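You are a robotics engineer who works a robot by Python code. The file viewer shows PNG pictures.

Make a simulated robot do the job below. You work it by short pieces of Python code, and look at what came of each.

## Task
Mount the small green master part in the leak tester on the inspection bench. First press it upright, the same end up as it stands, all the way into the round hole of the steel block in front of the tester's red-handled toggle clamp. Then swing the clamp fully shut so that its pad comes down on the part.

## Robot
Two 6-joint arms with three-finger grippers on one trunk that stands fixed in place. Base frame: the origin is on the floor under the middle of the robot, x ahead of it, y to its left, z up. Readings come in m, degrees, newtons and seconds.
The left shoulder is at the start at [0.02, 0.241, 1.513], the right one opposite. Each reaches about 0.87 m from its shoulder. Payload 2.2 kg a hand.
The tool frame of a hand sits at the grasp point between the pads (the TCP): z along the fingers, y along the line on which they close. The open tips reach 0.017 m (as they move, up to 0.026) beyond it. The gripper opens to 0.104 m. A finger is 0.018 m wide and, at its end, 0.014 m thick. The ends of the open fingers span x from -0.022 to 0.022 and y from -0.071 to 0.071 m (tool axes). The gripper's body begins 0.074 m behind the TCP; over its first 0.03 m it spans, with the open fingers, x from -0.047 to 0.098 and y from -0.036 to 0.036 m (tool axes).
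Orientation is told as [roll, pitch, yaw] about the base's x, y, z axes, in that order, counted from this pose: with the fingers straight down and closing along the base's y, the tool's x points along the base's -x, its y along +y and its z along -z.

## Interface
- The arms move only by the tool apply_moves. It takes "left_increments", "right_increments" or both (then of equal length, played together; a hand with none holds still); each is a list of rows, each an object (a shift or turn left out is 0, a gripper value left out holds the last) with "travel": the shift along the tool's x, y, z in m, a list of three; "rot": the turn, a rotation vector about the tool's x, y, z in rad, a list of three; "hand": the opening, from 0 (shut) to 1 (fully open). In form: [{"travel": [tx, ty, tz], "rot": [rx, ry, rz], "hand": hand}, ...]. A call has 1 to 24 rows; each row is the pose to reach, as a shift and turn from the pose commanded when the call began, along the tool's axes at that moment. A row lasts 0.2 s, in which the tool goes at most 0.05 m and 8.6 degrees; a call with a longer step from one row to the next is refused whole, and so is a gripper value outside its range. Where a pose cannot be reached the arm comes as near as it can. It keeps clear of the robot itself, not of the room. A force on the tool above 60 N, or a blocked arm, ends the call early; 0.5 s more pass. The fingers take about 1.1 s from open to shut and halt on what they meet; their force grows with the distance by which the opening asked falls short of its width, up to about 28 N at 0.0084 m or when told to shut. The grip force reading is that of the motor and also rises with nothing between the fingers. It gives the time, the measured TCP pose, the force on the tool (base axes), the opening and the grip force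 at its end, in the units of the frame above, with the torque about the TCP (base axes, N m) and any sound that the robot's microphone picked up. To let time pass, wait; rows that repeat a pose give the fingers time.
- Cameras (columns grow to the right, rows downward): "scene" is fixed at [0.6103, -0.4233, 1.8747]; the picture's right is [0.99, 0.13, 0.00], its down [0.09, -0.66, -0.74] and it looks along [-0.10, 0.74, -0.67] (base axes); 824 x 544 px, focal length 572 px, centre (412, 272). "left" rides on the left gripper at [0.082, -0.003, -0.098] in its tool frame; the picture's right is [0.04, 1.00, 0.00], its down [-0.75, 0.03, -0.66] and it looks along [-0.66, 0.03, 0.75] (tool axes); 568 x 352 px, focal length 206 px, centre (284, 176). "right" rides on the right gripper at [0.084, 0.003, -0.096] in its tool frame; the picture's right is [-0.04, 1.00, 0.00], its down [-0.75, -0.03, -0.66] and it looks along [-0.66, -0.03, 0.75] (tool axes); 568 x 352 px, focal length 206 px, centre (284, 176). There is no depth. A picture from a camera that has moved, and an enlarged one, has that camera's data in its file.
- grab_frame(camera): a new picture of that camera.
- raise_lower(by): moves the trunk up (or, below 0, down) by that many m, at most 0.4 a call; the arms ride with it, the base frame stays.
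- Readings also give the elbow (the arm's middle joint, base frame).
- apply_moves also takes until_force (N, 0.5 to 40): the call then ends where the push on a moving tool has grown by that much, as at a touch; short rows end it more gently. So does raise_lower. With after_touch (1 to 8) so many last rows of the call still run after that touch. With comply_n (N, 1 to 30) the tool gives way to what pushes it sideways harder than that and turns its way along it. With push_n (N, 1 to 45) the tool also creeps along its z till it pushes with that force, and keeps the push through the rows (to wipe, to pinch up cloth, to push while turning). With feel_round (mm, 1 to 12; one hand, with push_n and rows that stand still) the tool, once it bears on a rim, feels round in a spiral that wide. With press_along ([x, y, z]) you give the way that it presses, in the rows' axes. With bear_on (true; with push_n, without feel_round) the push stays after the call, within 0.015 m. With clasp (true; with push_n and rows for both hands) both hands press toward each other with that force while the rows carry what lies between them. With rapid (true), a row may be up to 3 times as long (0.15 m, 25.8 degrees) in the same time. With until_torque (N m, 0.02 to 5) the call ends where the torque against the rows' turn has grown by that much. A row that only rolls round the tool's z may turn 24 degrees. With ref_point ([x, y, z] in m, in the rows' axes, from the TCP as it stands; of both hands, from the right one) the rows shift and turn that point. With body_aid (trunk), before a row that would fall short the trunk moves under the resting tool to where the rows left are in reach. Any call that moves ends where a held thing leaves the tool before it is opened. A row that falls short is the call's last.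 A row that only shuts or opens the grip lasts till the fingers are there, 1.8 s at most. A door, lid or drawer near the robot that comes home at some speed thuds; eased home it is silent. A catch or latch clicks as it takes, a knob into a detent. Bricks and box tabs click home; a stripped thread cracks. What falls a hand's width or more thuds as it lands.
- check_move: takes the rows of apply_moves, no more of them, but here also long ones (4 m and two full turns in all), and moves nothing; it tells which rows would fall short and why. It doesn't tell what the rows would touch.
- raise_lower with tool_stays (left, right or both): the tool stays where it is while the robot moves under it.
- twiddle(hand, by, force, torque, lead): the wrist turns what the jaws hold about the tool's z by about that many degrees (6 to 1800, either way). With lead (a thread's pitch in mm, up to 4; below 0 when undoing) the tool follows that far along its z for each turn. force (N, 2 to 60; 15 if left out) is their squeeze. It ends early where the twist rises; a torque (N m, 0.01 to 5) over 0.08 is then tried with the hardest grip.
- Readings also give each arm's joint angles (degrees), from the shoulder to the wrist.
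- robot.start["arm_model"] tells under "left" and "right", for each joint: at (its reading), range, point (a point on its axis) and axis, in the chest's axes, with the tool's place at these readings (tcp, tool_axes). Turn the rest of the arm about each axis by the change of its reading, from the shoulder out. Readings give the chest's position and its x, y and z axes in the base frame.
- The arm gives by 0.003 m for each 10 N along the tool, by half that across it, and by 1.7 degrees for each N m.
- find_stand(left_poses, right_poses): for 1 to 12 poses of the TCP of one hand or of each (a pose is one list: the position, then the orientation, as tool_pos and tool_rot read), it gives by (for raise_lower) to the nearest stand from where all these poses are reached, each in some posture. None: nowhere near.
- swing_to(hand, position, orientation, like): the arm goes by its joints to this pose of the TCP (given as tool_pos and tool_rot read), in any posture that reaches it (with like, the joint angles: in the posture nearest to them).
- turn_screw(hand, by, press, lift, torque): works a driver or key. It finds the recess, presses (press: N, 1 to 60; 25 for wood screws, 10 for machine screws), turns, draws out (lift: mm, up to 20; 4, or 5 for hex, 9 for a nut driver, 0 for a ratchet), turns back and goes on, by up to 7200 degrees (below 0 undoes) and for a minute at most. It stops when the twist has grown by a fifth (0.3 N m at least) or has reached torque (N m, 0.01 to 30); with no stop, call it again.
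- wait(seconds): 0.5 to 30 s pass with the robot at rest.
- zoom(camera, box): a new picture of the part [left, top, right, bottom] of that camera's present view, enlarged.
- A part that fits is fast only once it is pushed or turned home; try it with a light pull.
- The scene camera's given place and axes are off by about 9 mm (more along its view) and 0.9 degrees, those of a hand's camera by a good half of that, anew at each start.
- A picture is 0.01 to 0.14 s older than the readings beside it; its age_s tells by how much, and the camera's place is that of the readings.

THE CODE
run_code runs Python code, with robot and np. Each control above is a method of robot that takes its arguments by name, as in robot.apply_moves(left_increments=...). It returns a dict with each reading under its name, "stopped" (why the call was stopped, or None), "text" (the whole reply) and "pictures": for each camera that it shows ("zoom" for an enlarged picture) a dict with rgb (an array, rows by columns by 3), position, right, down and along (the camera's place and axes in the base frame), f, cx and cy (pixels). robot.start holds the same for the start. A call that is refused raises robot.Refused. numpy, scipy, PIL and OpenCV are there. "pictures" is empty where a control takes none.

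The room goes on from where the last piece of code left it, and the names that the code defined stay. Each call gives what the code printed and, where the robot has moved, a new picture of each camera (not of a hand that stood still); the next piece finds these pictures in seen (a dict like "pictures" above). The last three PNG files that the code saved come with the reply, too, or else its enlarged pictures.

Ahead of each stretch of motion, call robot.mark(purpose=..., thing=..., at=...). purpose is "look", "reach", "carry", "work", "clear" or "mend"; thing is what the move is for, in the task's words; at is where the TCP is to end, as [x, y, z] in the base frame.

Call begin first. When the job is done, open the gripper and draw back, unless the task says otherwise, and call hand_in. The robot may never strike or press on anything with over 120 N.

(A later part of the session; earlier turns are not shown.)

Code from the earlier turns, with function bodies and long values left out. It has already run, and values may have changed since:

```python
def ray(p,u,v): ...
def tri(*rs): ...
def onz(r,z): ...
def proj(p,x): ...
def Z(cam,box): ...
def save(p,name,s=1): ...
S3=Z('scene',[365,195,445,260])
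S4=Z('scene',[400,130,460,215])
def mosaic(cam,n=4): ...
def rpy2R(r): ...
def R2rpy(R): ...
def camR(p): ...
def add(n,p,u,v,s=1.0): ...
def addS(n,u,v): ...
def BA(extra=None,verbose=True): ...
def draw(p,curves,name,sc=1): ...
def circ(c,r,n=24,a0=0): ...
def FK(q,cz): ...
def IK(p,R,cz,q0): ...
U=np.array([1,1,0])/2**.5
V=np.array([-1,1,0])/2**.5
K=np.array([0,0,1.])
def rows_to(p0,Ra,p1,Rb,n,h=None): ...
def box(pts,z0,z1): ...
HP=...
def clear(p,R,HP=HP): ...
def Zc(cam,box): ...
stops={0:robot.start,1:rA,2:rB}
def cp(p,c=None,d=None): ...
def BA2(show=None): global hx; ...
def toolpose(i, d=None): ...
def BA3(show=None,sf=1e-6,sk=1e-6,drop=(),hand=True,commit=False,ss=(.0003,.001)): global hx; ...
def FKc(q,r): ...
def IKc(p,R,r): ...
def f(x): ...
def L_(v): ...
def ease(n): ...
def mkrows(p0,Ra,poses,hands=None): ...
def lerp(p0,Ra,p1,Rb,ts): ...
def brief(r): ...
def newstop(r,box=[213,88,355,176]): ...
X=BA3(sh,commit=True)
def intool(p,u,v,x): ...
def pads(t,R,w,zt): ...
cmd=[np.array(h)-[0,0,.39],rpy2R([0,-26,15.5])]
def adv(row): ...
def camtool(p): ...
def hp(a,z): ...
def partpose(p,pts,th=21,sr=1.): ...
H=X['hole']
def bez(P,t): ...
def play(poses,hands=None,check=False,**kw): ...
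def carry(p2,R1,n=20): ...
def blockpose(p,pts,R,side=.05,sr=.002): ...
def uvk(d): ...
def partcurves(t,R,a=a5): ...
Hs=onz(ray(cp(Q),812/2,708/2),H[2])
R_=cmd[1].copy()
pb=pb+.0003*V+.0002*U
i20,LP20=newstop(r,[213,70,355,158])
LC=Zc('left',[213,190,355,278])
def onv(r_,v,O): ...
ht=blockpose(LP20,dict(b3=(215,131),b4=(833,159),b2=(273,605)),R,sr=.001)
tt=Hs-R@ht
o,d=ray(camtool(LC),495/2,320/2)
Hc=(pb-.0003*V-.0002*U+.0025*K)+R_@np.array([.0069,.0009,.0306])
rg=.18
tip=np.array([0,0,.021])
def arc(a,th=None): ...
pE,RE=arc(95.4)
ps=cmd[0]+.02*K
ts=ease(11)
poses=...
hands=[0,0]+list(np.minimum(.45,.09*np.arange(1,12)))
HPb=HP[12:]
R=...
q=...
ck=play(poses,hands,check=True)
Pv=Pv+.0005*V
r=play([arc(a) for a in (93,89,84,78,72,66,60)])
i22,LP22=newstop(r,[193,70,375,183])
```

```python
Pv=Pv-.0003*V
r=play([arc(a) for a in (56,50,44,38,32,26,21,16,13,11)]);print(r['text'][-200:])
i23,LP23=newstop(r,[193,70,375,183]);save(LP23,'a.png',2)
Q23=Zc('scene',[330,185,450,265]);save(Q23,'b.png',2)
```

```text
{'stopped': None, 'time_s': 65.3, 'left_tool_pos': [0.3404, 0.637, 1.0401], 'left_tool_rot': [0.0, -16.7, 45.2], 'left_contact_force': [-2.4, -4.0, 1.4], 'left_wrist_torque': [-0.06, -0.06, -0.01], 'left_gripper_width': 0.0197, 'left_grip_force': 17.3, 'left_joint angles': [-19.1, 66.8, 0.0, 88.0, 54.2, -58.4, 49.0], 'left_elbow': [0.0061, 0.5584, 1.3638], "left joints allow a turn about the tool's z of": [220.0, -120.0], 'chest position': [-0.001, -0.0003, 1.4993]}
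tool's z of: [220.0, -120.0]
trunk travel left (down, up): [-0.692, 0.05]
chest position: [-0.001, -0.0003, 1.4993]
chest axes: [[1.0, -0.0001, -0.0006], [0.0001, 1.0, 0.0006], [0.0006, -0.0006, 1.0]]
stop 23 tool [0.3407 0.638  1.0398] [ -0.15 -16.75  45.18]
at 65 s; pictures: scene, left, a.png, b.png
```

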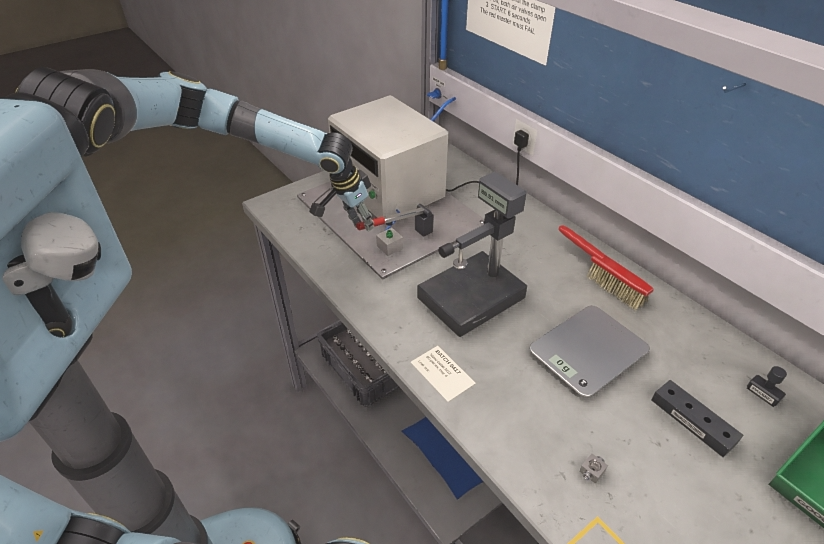

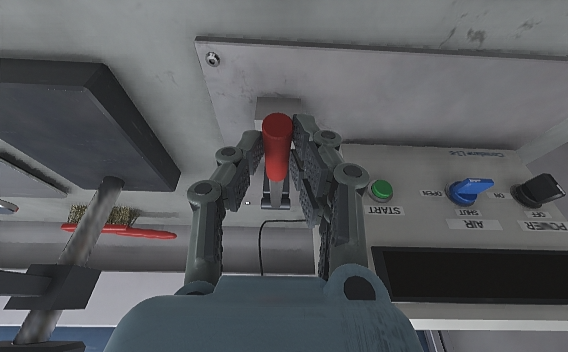

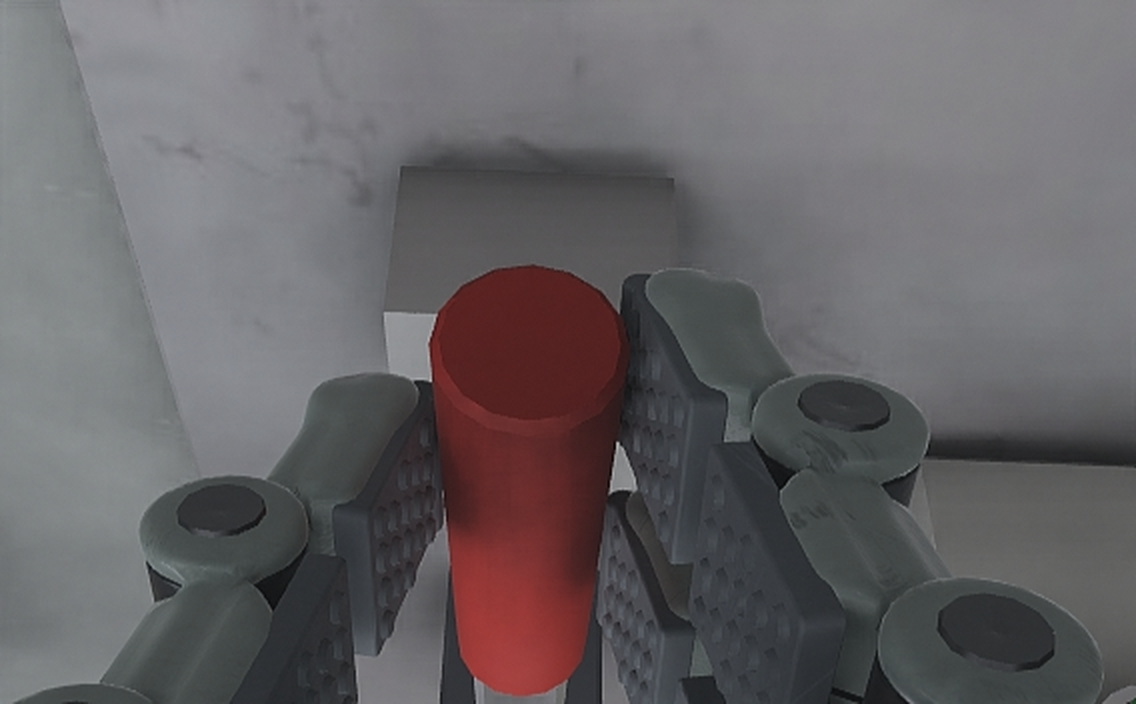

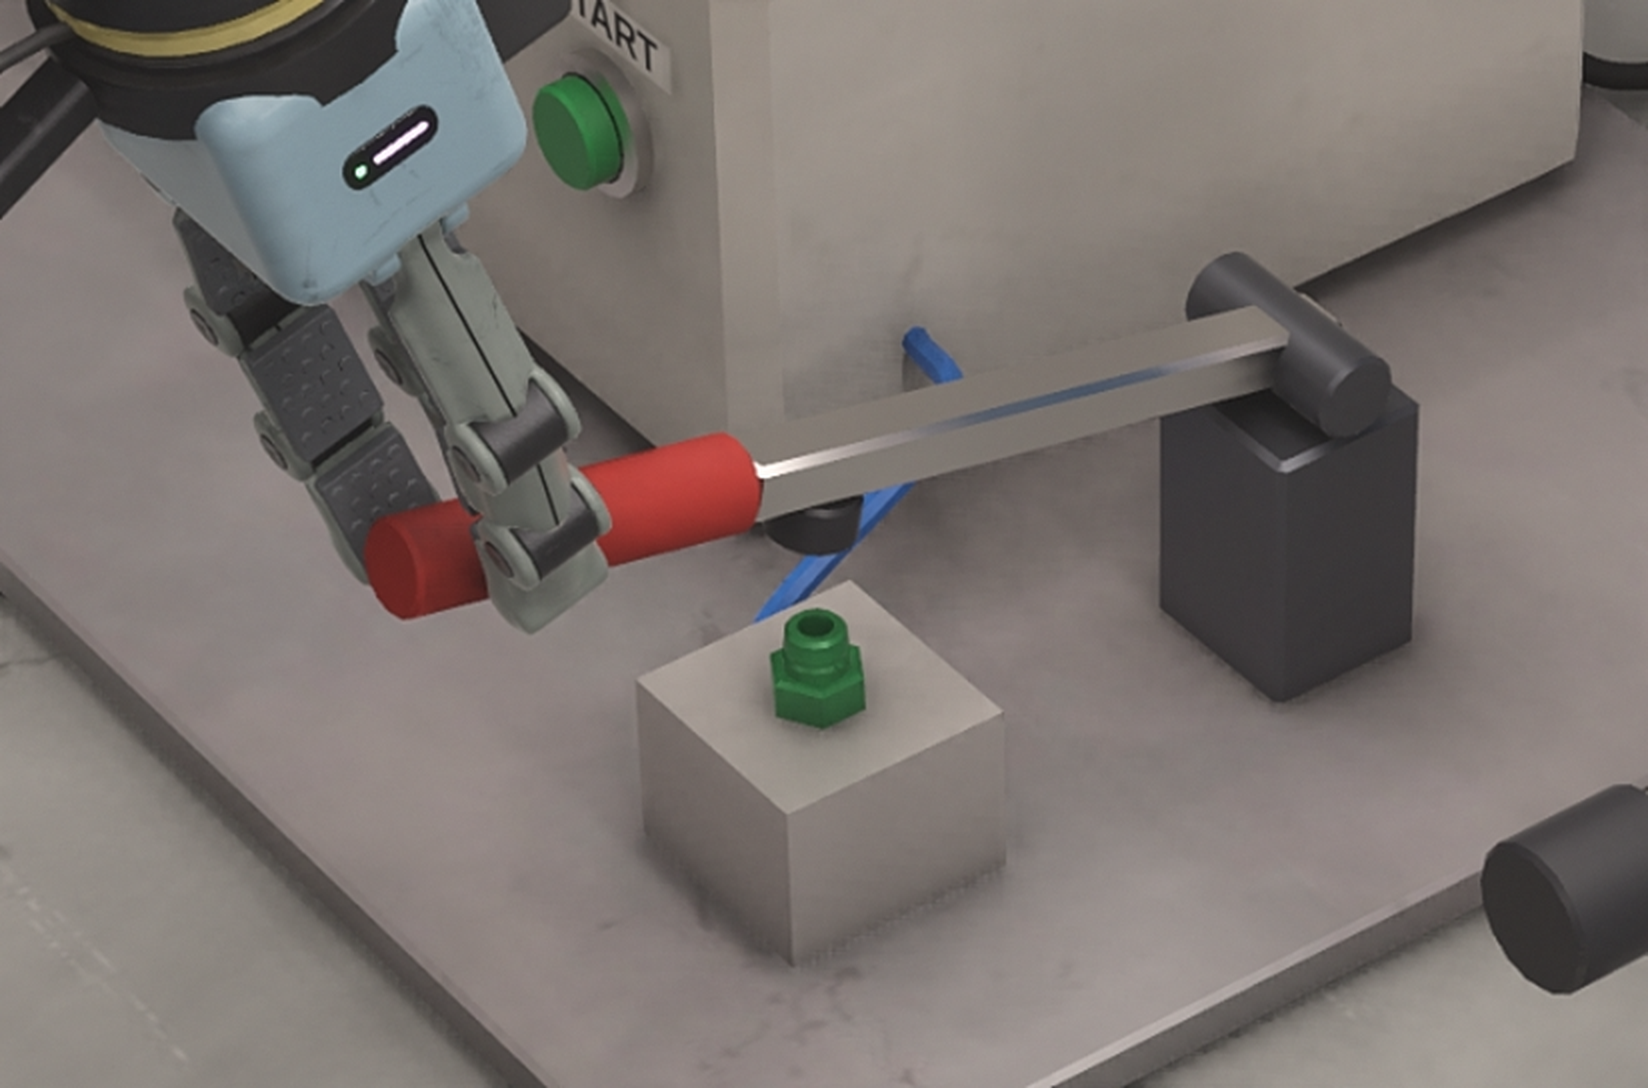

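```python
def lever(p,u,v):
    d=onv(ray(cp(p),u/2,v/2),0,Hs)-Hs-.1117*U-.032*K
    print('lever angle',np.degrees(np.arctan2(d[2],-d@U)).round(2),'radius',np.linalg.norm(d).round(4))
lever(Q23,390,568)
rg=.1812
aa=(10,8.6,7.2,5.8,4.4,3.2,2.2,1.2,.4,-.4,-1.2,-2,-2.8,-3.5)
r=play([arc(a) for a in aa],[0]*len(aa),until_force=12);print(r['text'][-200:])
i24,LP24=newstop(r,[193,70,375,183]);save(LP24,'a.png',2)
Q24=Zc('scene',[330,185,450,265]);save(Q24,'b.png',2)
```

```text
lever angle 11.73 radius 0.2069
STOPPED time_s: 67.3
left_tool_pos: [0.3391, 0.6359, 1.0059]
left_tool_rot: [-0.2, -16.3, 45.1]
left_contact_force: [2.9, -4.1, -8.8]
left_wrist_torque: [-0.02, 0.08, -0.04]
left_gripper_width: 0.02
left_grip_force: 28.1
left_joint angles: [-15.7, 59.9, 0.0, 84.1, 49.6, -59.2, 44.8]
left_elbow: [0.0013, 0.5379, 1.3265]
right_tool_pos: [0.5075, -0.2403, 1.0728]
right_tool_rot: [-0.1, 3.5, 0.0]
right_contact_force: [0.7, 0.1, 0.4]
right_wrist_torque: [-0.03, 0.03, 0.01]
right_gripper_width: 0.104
right_grip_force: 0.1
right_joint angles: [28.2, 0.0, 0.0, 80.7, 0.0, -112.3, 0.0]
right_elbow: [0.2064, -0.2419, 1.2117]
left joints allow a turn about the tool's z of: [210.0, -120.0]
trunk travel left (down, up): [-0.691, 0.05]
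chest position: [0.0027, 0.0015, 1.499]
chest axes: [[1.0, -0.0002, -0.002], [0.0002, 1.0, -0.001], [0.002, 0.001, 1.0]]
heard: click
stopped in row 8 (left hand): the force on the tool changed by as much as was asked; the commanded pose now lies on the row's line, as far along as the tool got
{'stopped': "stopped in row 8 (left hand): the force on the tool changed by as much as was asked; the commanded pose now lies on the row's line, as far along as the tool got", 'time_s': 67.3, 'left_tool_pos': [0.3391, 0.6359, 1.0059], 'left_tool_rot': [-0.2, -16.3, 45.1], 'left_contact_force': [2.9, -4.1, -8.8], 'left_wrist_torque': [-0.02, 0.08, -0.04], 'left_gripper_width': 0.02, 'left_grip_force': 28.1, 'left_joint angles': [-15.7, 59.9, 0.0, 84.1, 49.6, -59.2, 44.8], 'left_elbow': [0.0013, 0.5379, 1.3265], "left joints allow a turn about the tool's z of": [210.0, -120.0], 'chest position': [0.0027, 0.0015, 1.499]}
001], [0.002, 0.001, 1.0]]
heard: click
stopped in row 8 (left hand): the force on the tool changed by as much as was asked; the commanded pose now lies on the row's line, as far along as the tool got
stop 24 tool [0.337  0.6358 1.0054] [ -0.22 -16.24  45.25]
at 67 s; pictures: scene, left, a.png, b.png
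```

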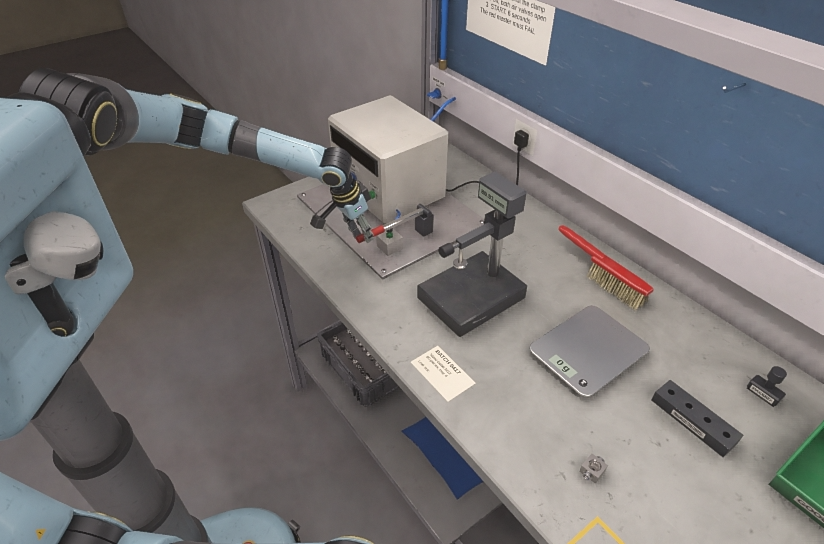

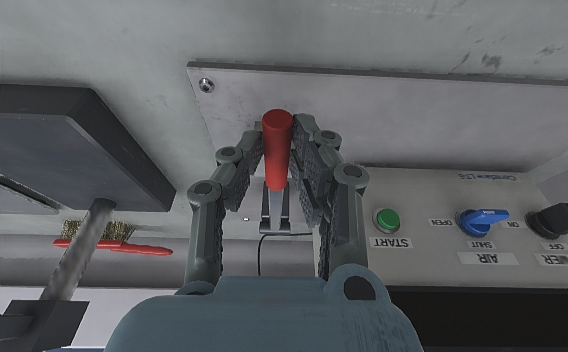

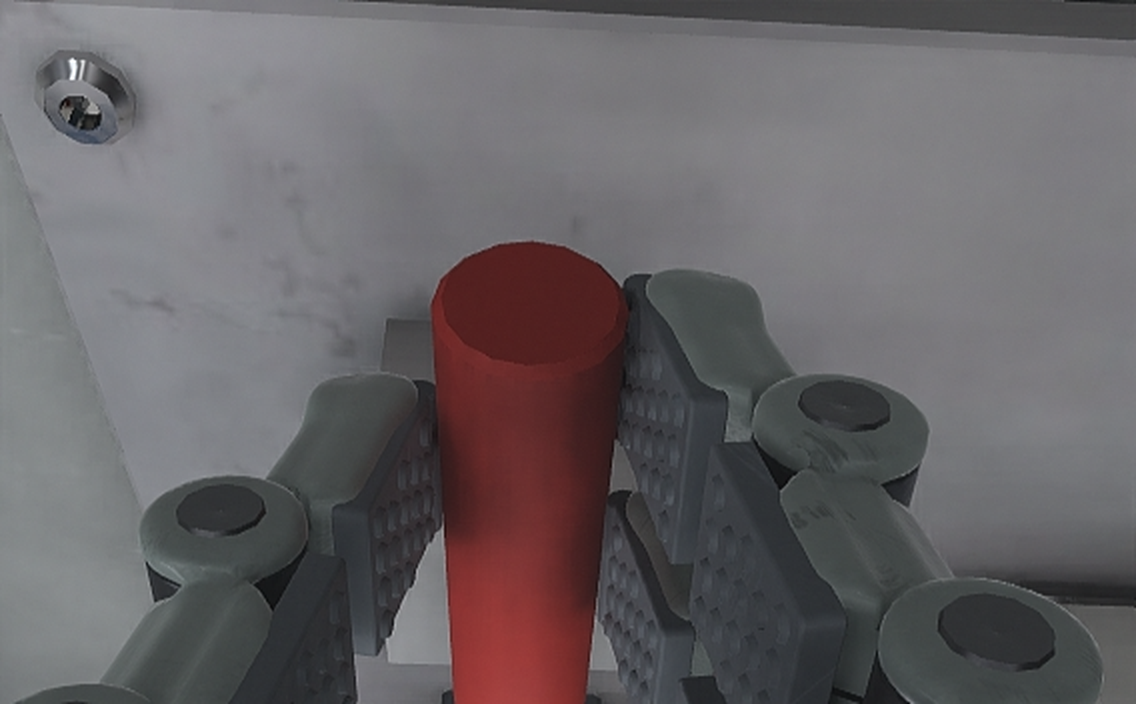

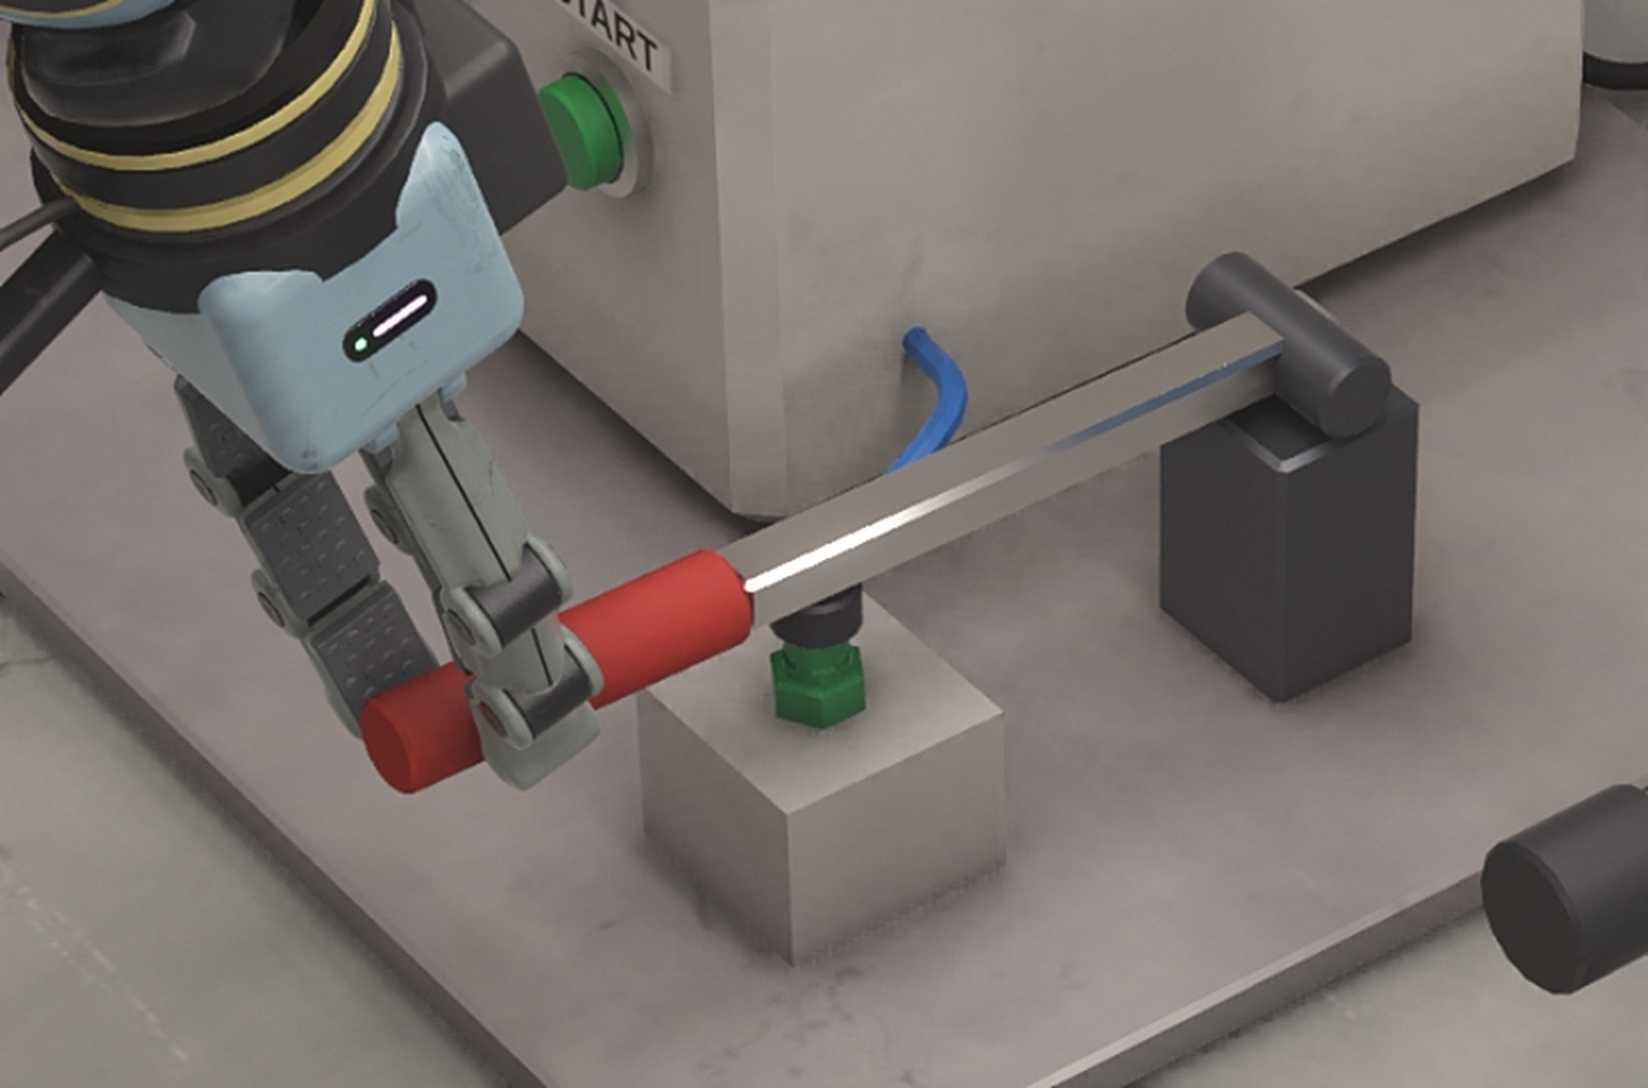

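```python
lever(Q24,385,746)
cmd[0],cmd[1]=arc(2.0)
p0=cmd[0].copy()-.0007*V;R_=cmd[1].copy()
r=play([(p0-z*K,R_) for z in (.003,.006,.009,.011,.011,.011)]);print(r['text'][-150:])
Q25=Zc('scene',[330,185,450,265]);save(Q25,'b.png',2)
```

```text
lever angle 0.83 radius 0.2067
{'stopped': None, 'time_s': 68.7, 'left_tool_pos': [0.339, 0.6356, 1.0054], 'left_tool_rot': [0.0, -17.0, 45.0], 'left_contact_force': [-3.8, -3.5, 7.7], 'left_mean force': [-1.95, -2.6, 8.36], 'left_wrist_torque': [-0.02, 0.01, -0.02], 'left_gripper_width': 0.02, 'left_grip_force': 27.8, 'left_joint angles': [-15.3, 59.2, 0.0, 83.7, 48.4, -58.9, 44.6], 'left_elbow': [0.0034, 0.5366, 1.3223], "left joints allow a turn about the tool's z of": [210.0, -120.0], 'chest position': [-0.0001, -0.0009, 1.4997]}
n, up): [-0.691, 0.05]
chest position: [-0.0001, -0.0009, 1.4997]
chest axes: [[1.0, 0.0001, -0.0003], [-0.0001, 1.0, 0.0008], [0.0003, -0.0008, 1.0]]
at 69 s; pictures: scene, b.png
```

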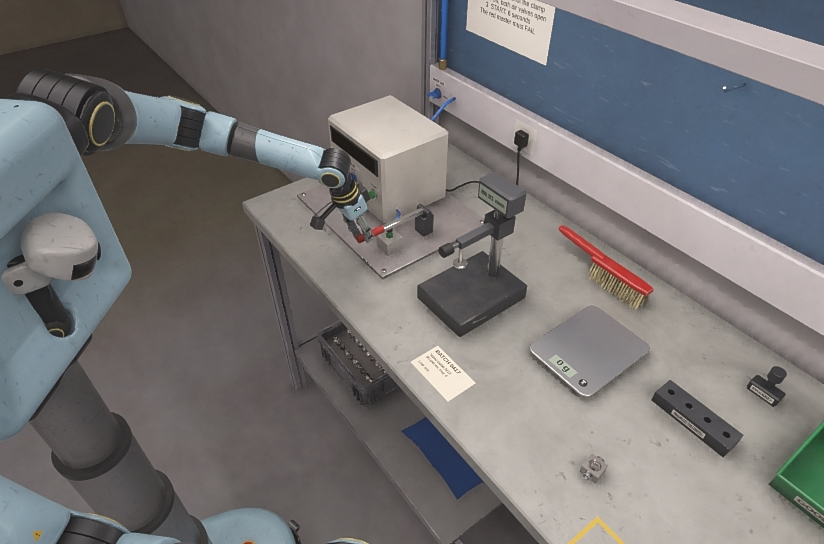

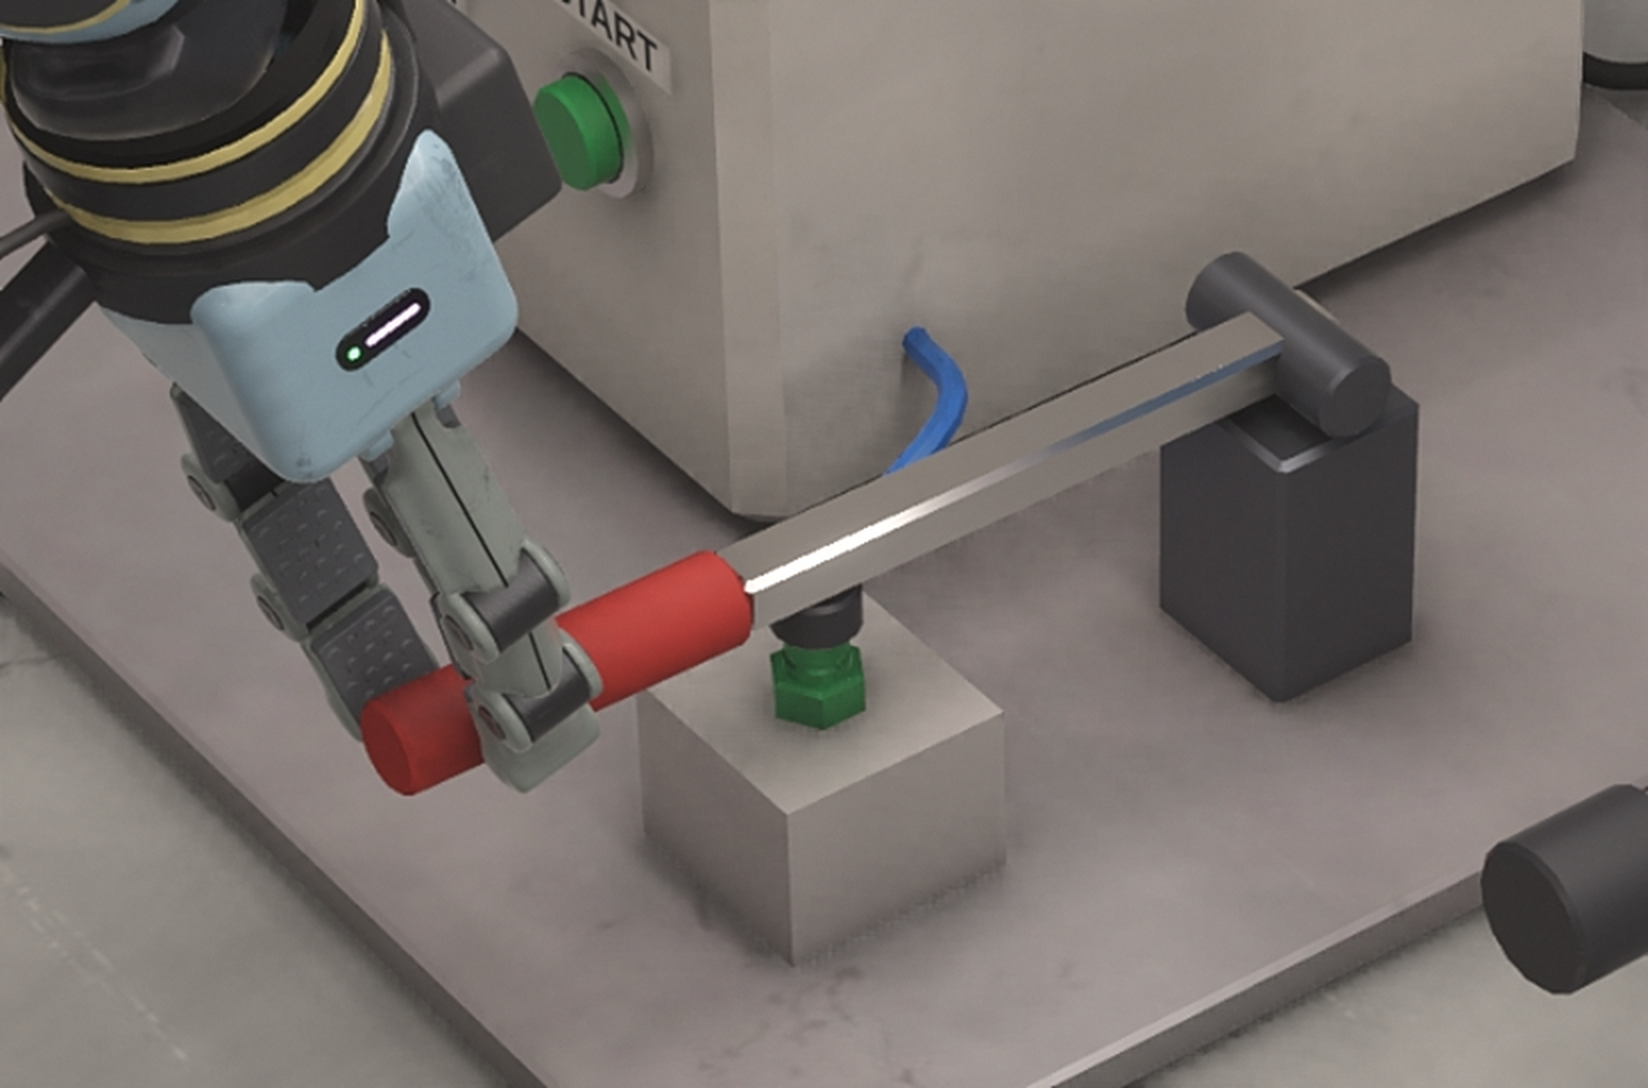

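```python
pn=cmd[0]+.004*K;pf=np.array([.345,.555,1.135])
poses=[(pn,R_)]*3+[(bez([pn,pn+.07*K,pf],t),R_) for t in ease(7)]
hands=[.15,.3,.45,.6,.75,.9,1,1,1,1]
ck=play(poses,hands,check=True);print(ck,clear(pf,R_))
if ck.startswith('every'):
    robot.mark(purpose='clear',thing='red handle of the toggle clamp',at=L_(pf))
    r=play(poses,hands);print(r['text'][-100:])
    save(Zc('scene',[320,150,470,270]),'b.png',2)
    save(Zc('scene',[370,218,410,244]),'c.png')
    save(Zc('left',[280,40,480,200]),'a.png',2)
```

```text
left hand would fall short: row 8, 9, 10 (row 8: the arm can't take that pose from this posture; short by 0.027 m and 0.0 degrees; the last pose is in reach with the trunk moved by 0.05 m; with body_aid the robot looks for a place from which the rows are in reach) {'head': 0.204, 'garm': 0.116, 'tester': 0.136, 'lever': 0.196}
at 69 s; pictures: scene
```

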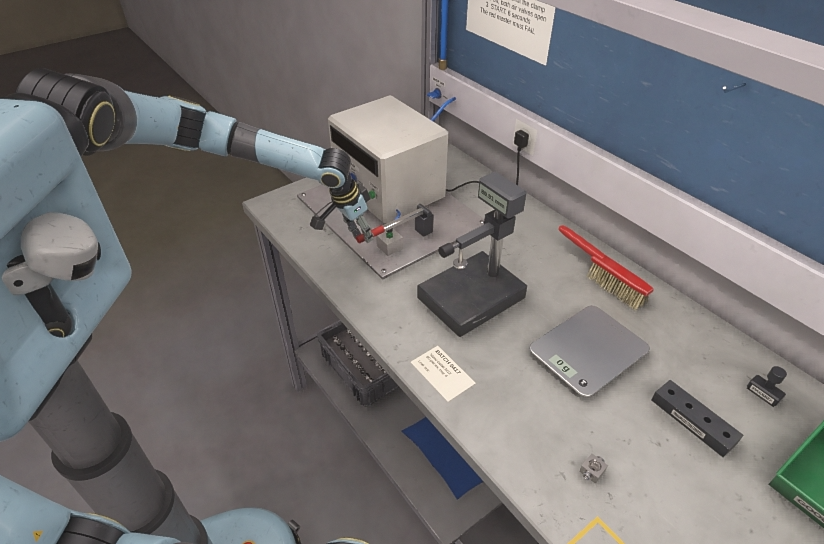

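```python
pf=np.array([.355,.545,1.125]);Rf=rpy2R([0,-5,45]);ts=ease(7)
poses=[(pn,R_)]*3+[(bez([pn,pn+.07*K,pf],t),R) for t,(_,R) in zip(ts,lerp(pn,R_,pf,Rf,ts))]
ck=play(poses,hands,check=True);print(ck,clear(pf,Rf),IK(pf,Rf,1.499,r['left_joint angles']))
if ck.startswith('every'):
    robot.mark(purpose='clear',thing='red handle of the toggle clamp',at=L_(pf))
    r=play(poses,hands);print(r['text'][-100:])
    save(Zc('scene',[320,150,470,270]),'b.png',2)
    save(Zc('scene',[370,218,410,244]),'c.png')
    save(Zc('left',[290,70,568,242]),'a.png',2)
```

```text
every row is in reach {'head': 0.197, 'garm': 0.106, 'tester': 0.146, 'lever': 0.18} (array([-10.57073978,  70.88184043,   0.        , 101.65019655,
        65.03629084, -80.65360105,  56.65676807]), np.float64(4.751243661594297e-13))
{'stopped': None, 'time_s': 71.6, 'left_tool_pos': [0.3546, 0.5422, 1.1278], 'left_tool_rot': [0.1, -5.0, 45.2], 'left_contact_force': [0.8, -0.1, -0.4], 'left_wrist_torque': [0.0, 0.01, 0.0], 'left_gripper_width': 0.1039, 'left_grip_force': 0.1, 'left_joint angles': [-11.0, 71.7, 0.0, 102.8, 65.4, -80.6, 58.0], 'left_elbow': [0.0295, 0.5645, 1.3885], "left joints allow a turn about the tool's z of": [230.0, -110.0], 'chest position': [0.0003, 0.0004, 1.5001]}
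.0003, 0.0004, 1.5001]
chest axes: [[1.0, 0.0001, -0.0011], [-0.0001, 1.0, 0.0], [0.0011, 0.0, 1.0]]
at 72 s; pictures: scene, left, b.png, c.png, a.png
```

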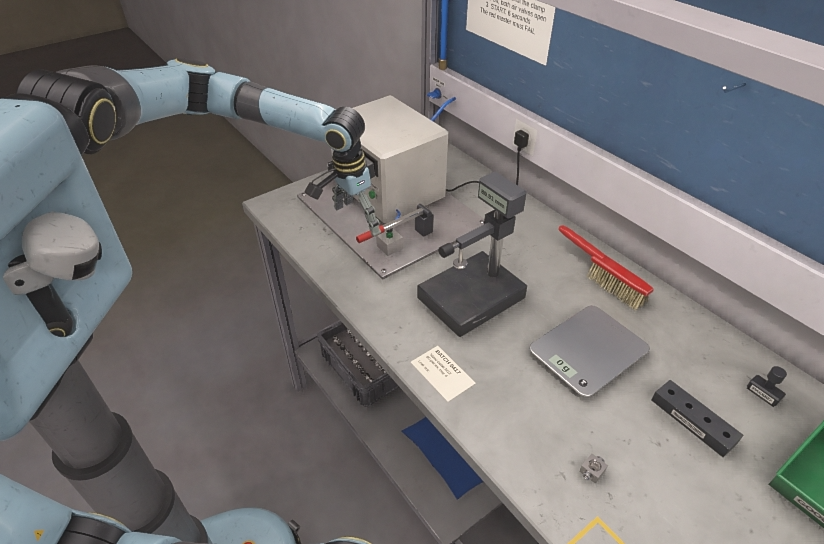

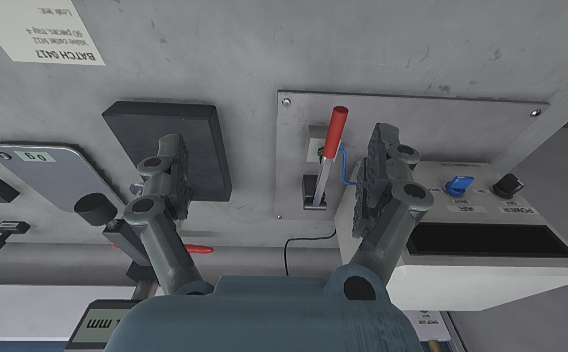

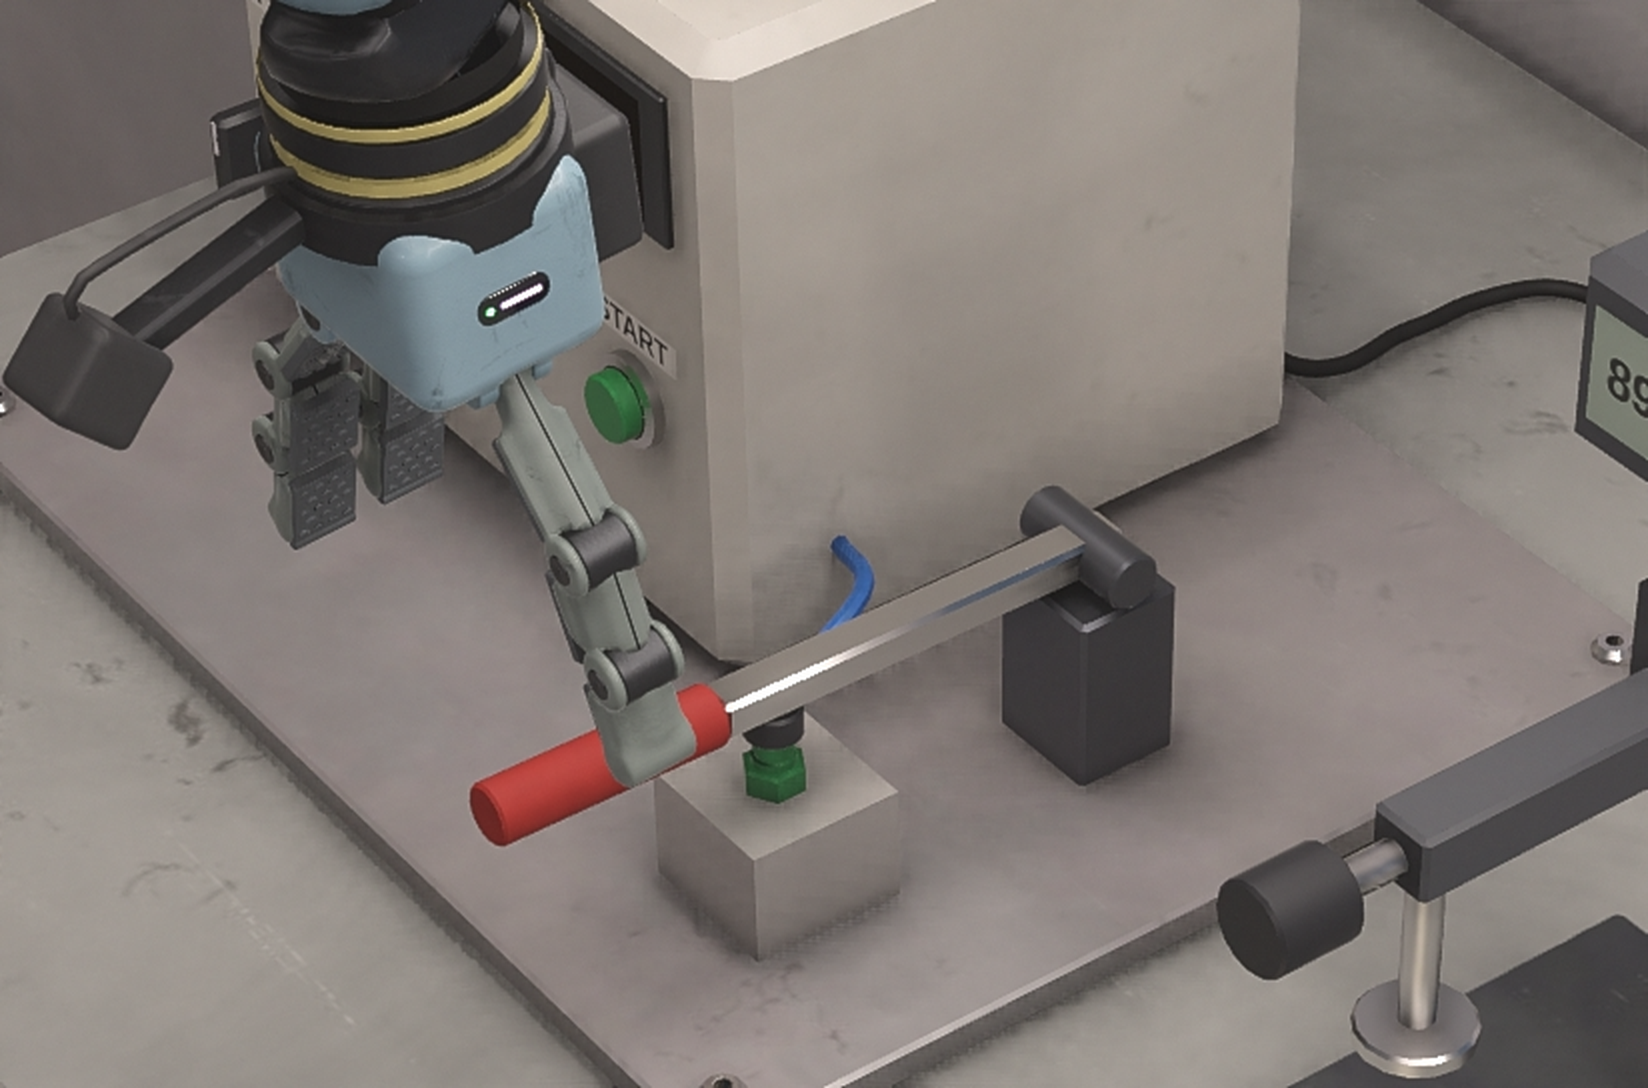

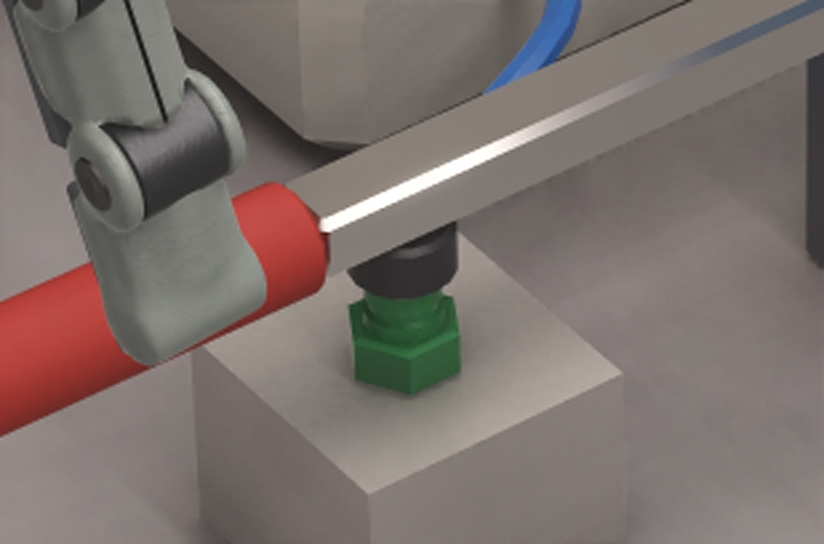

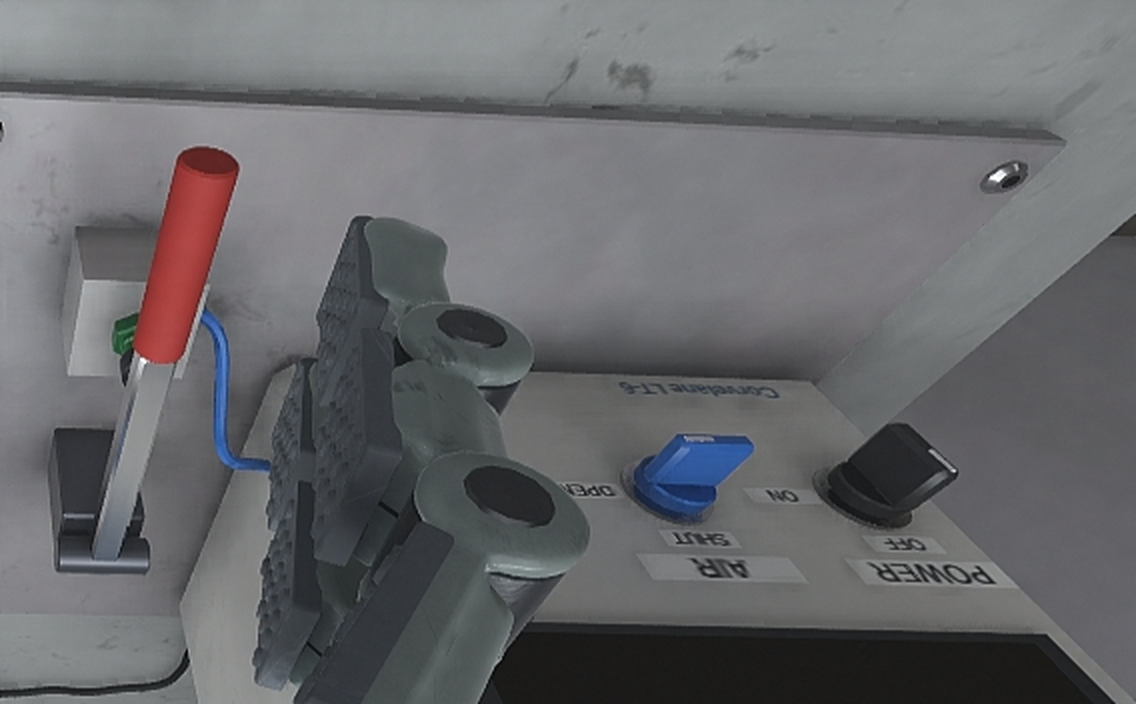

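Request:
hand_in()

```text
Handed in.
```

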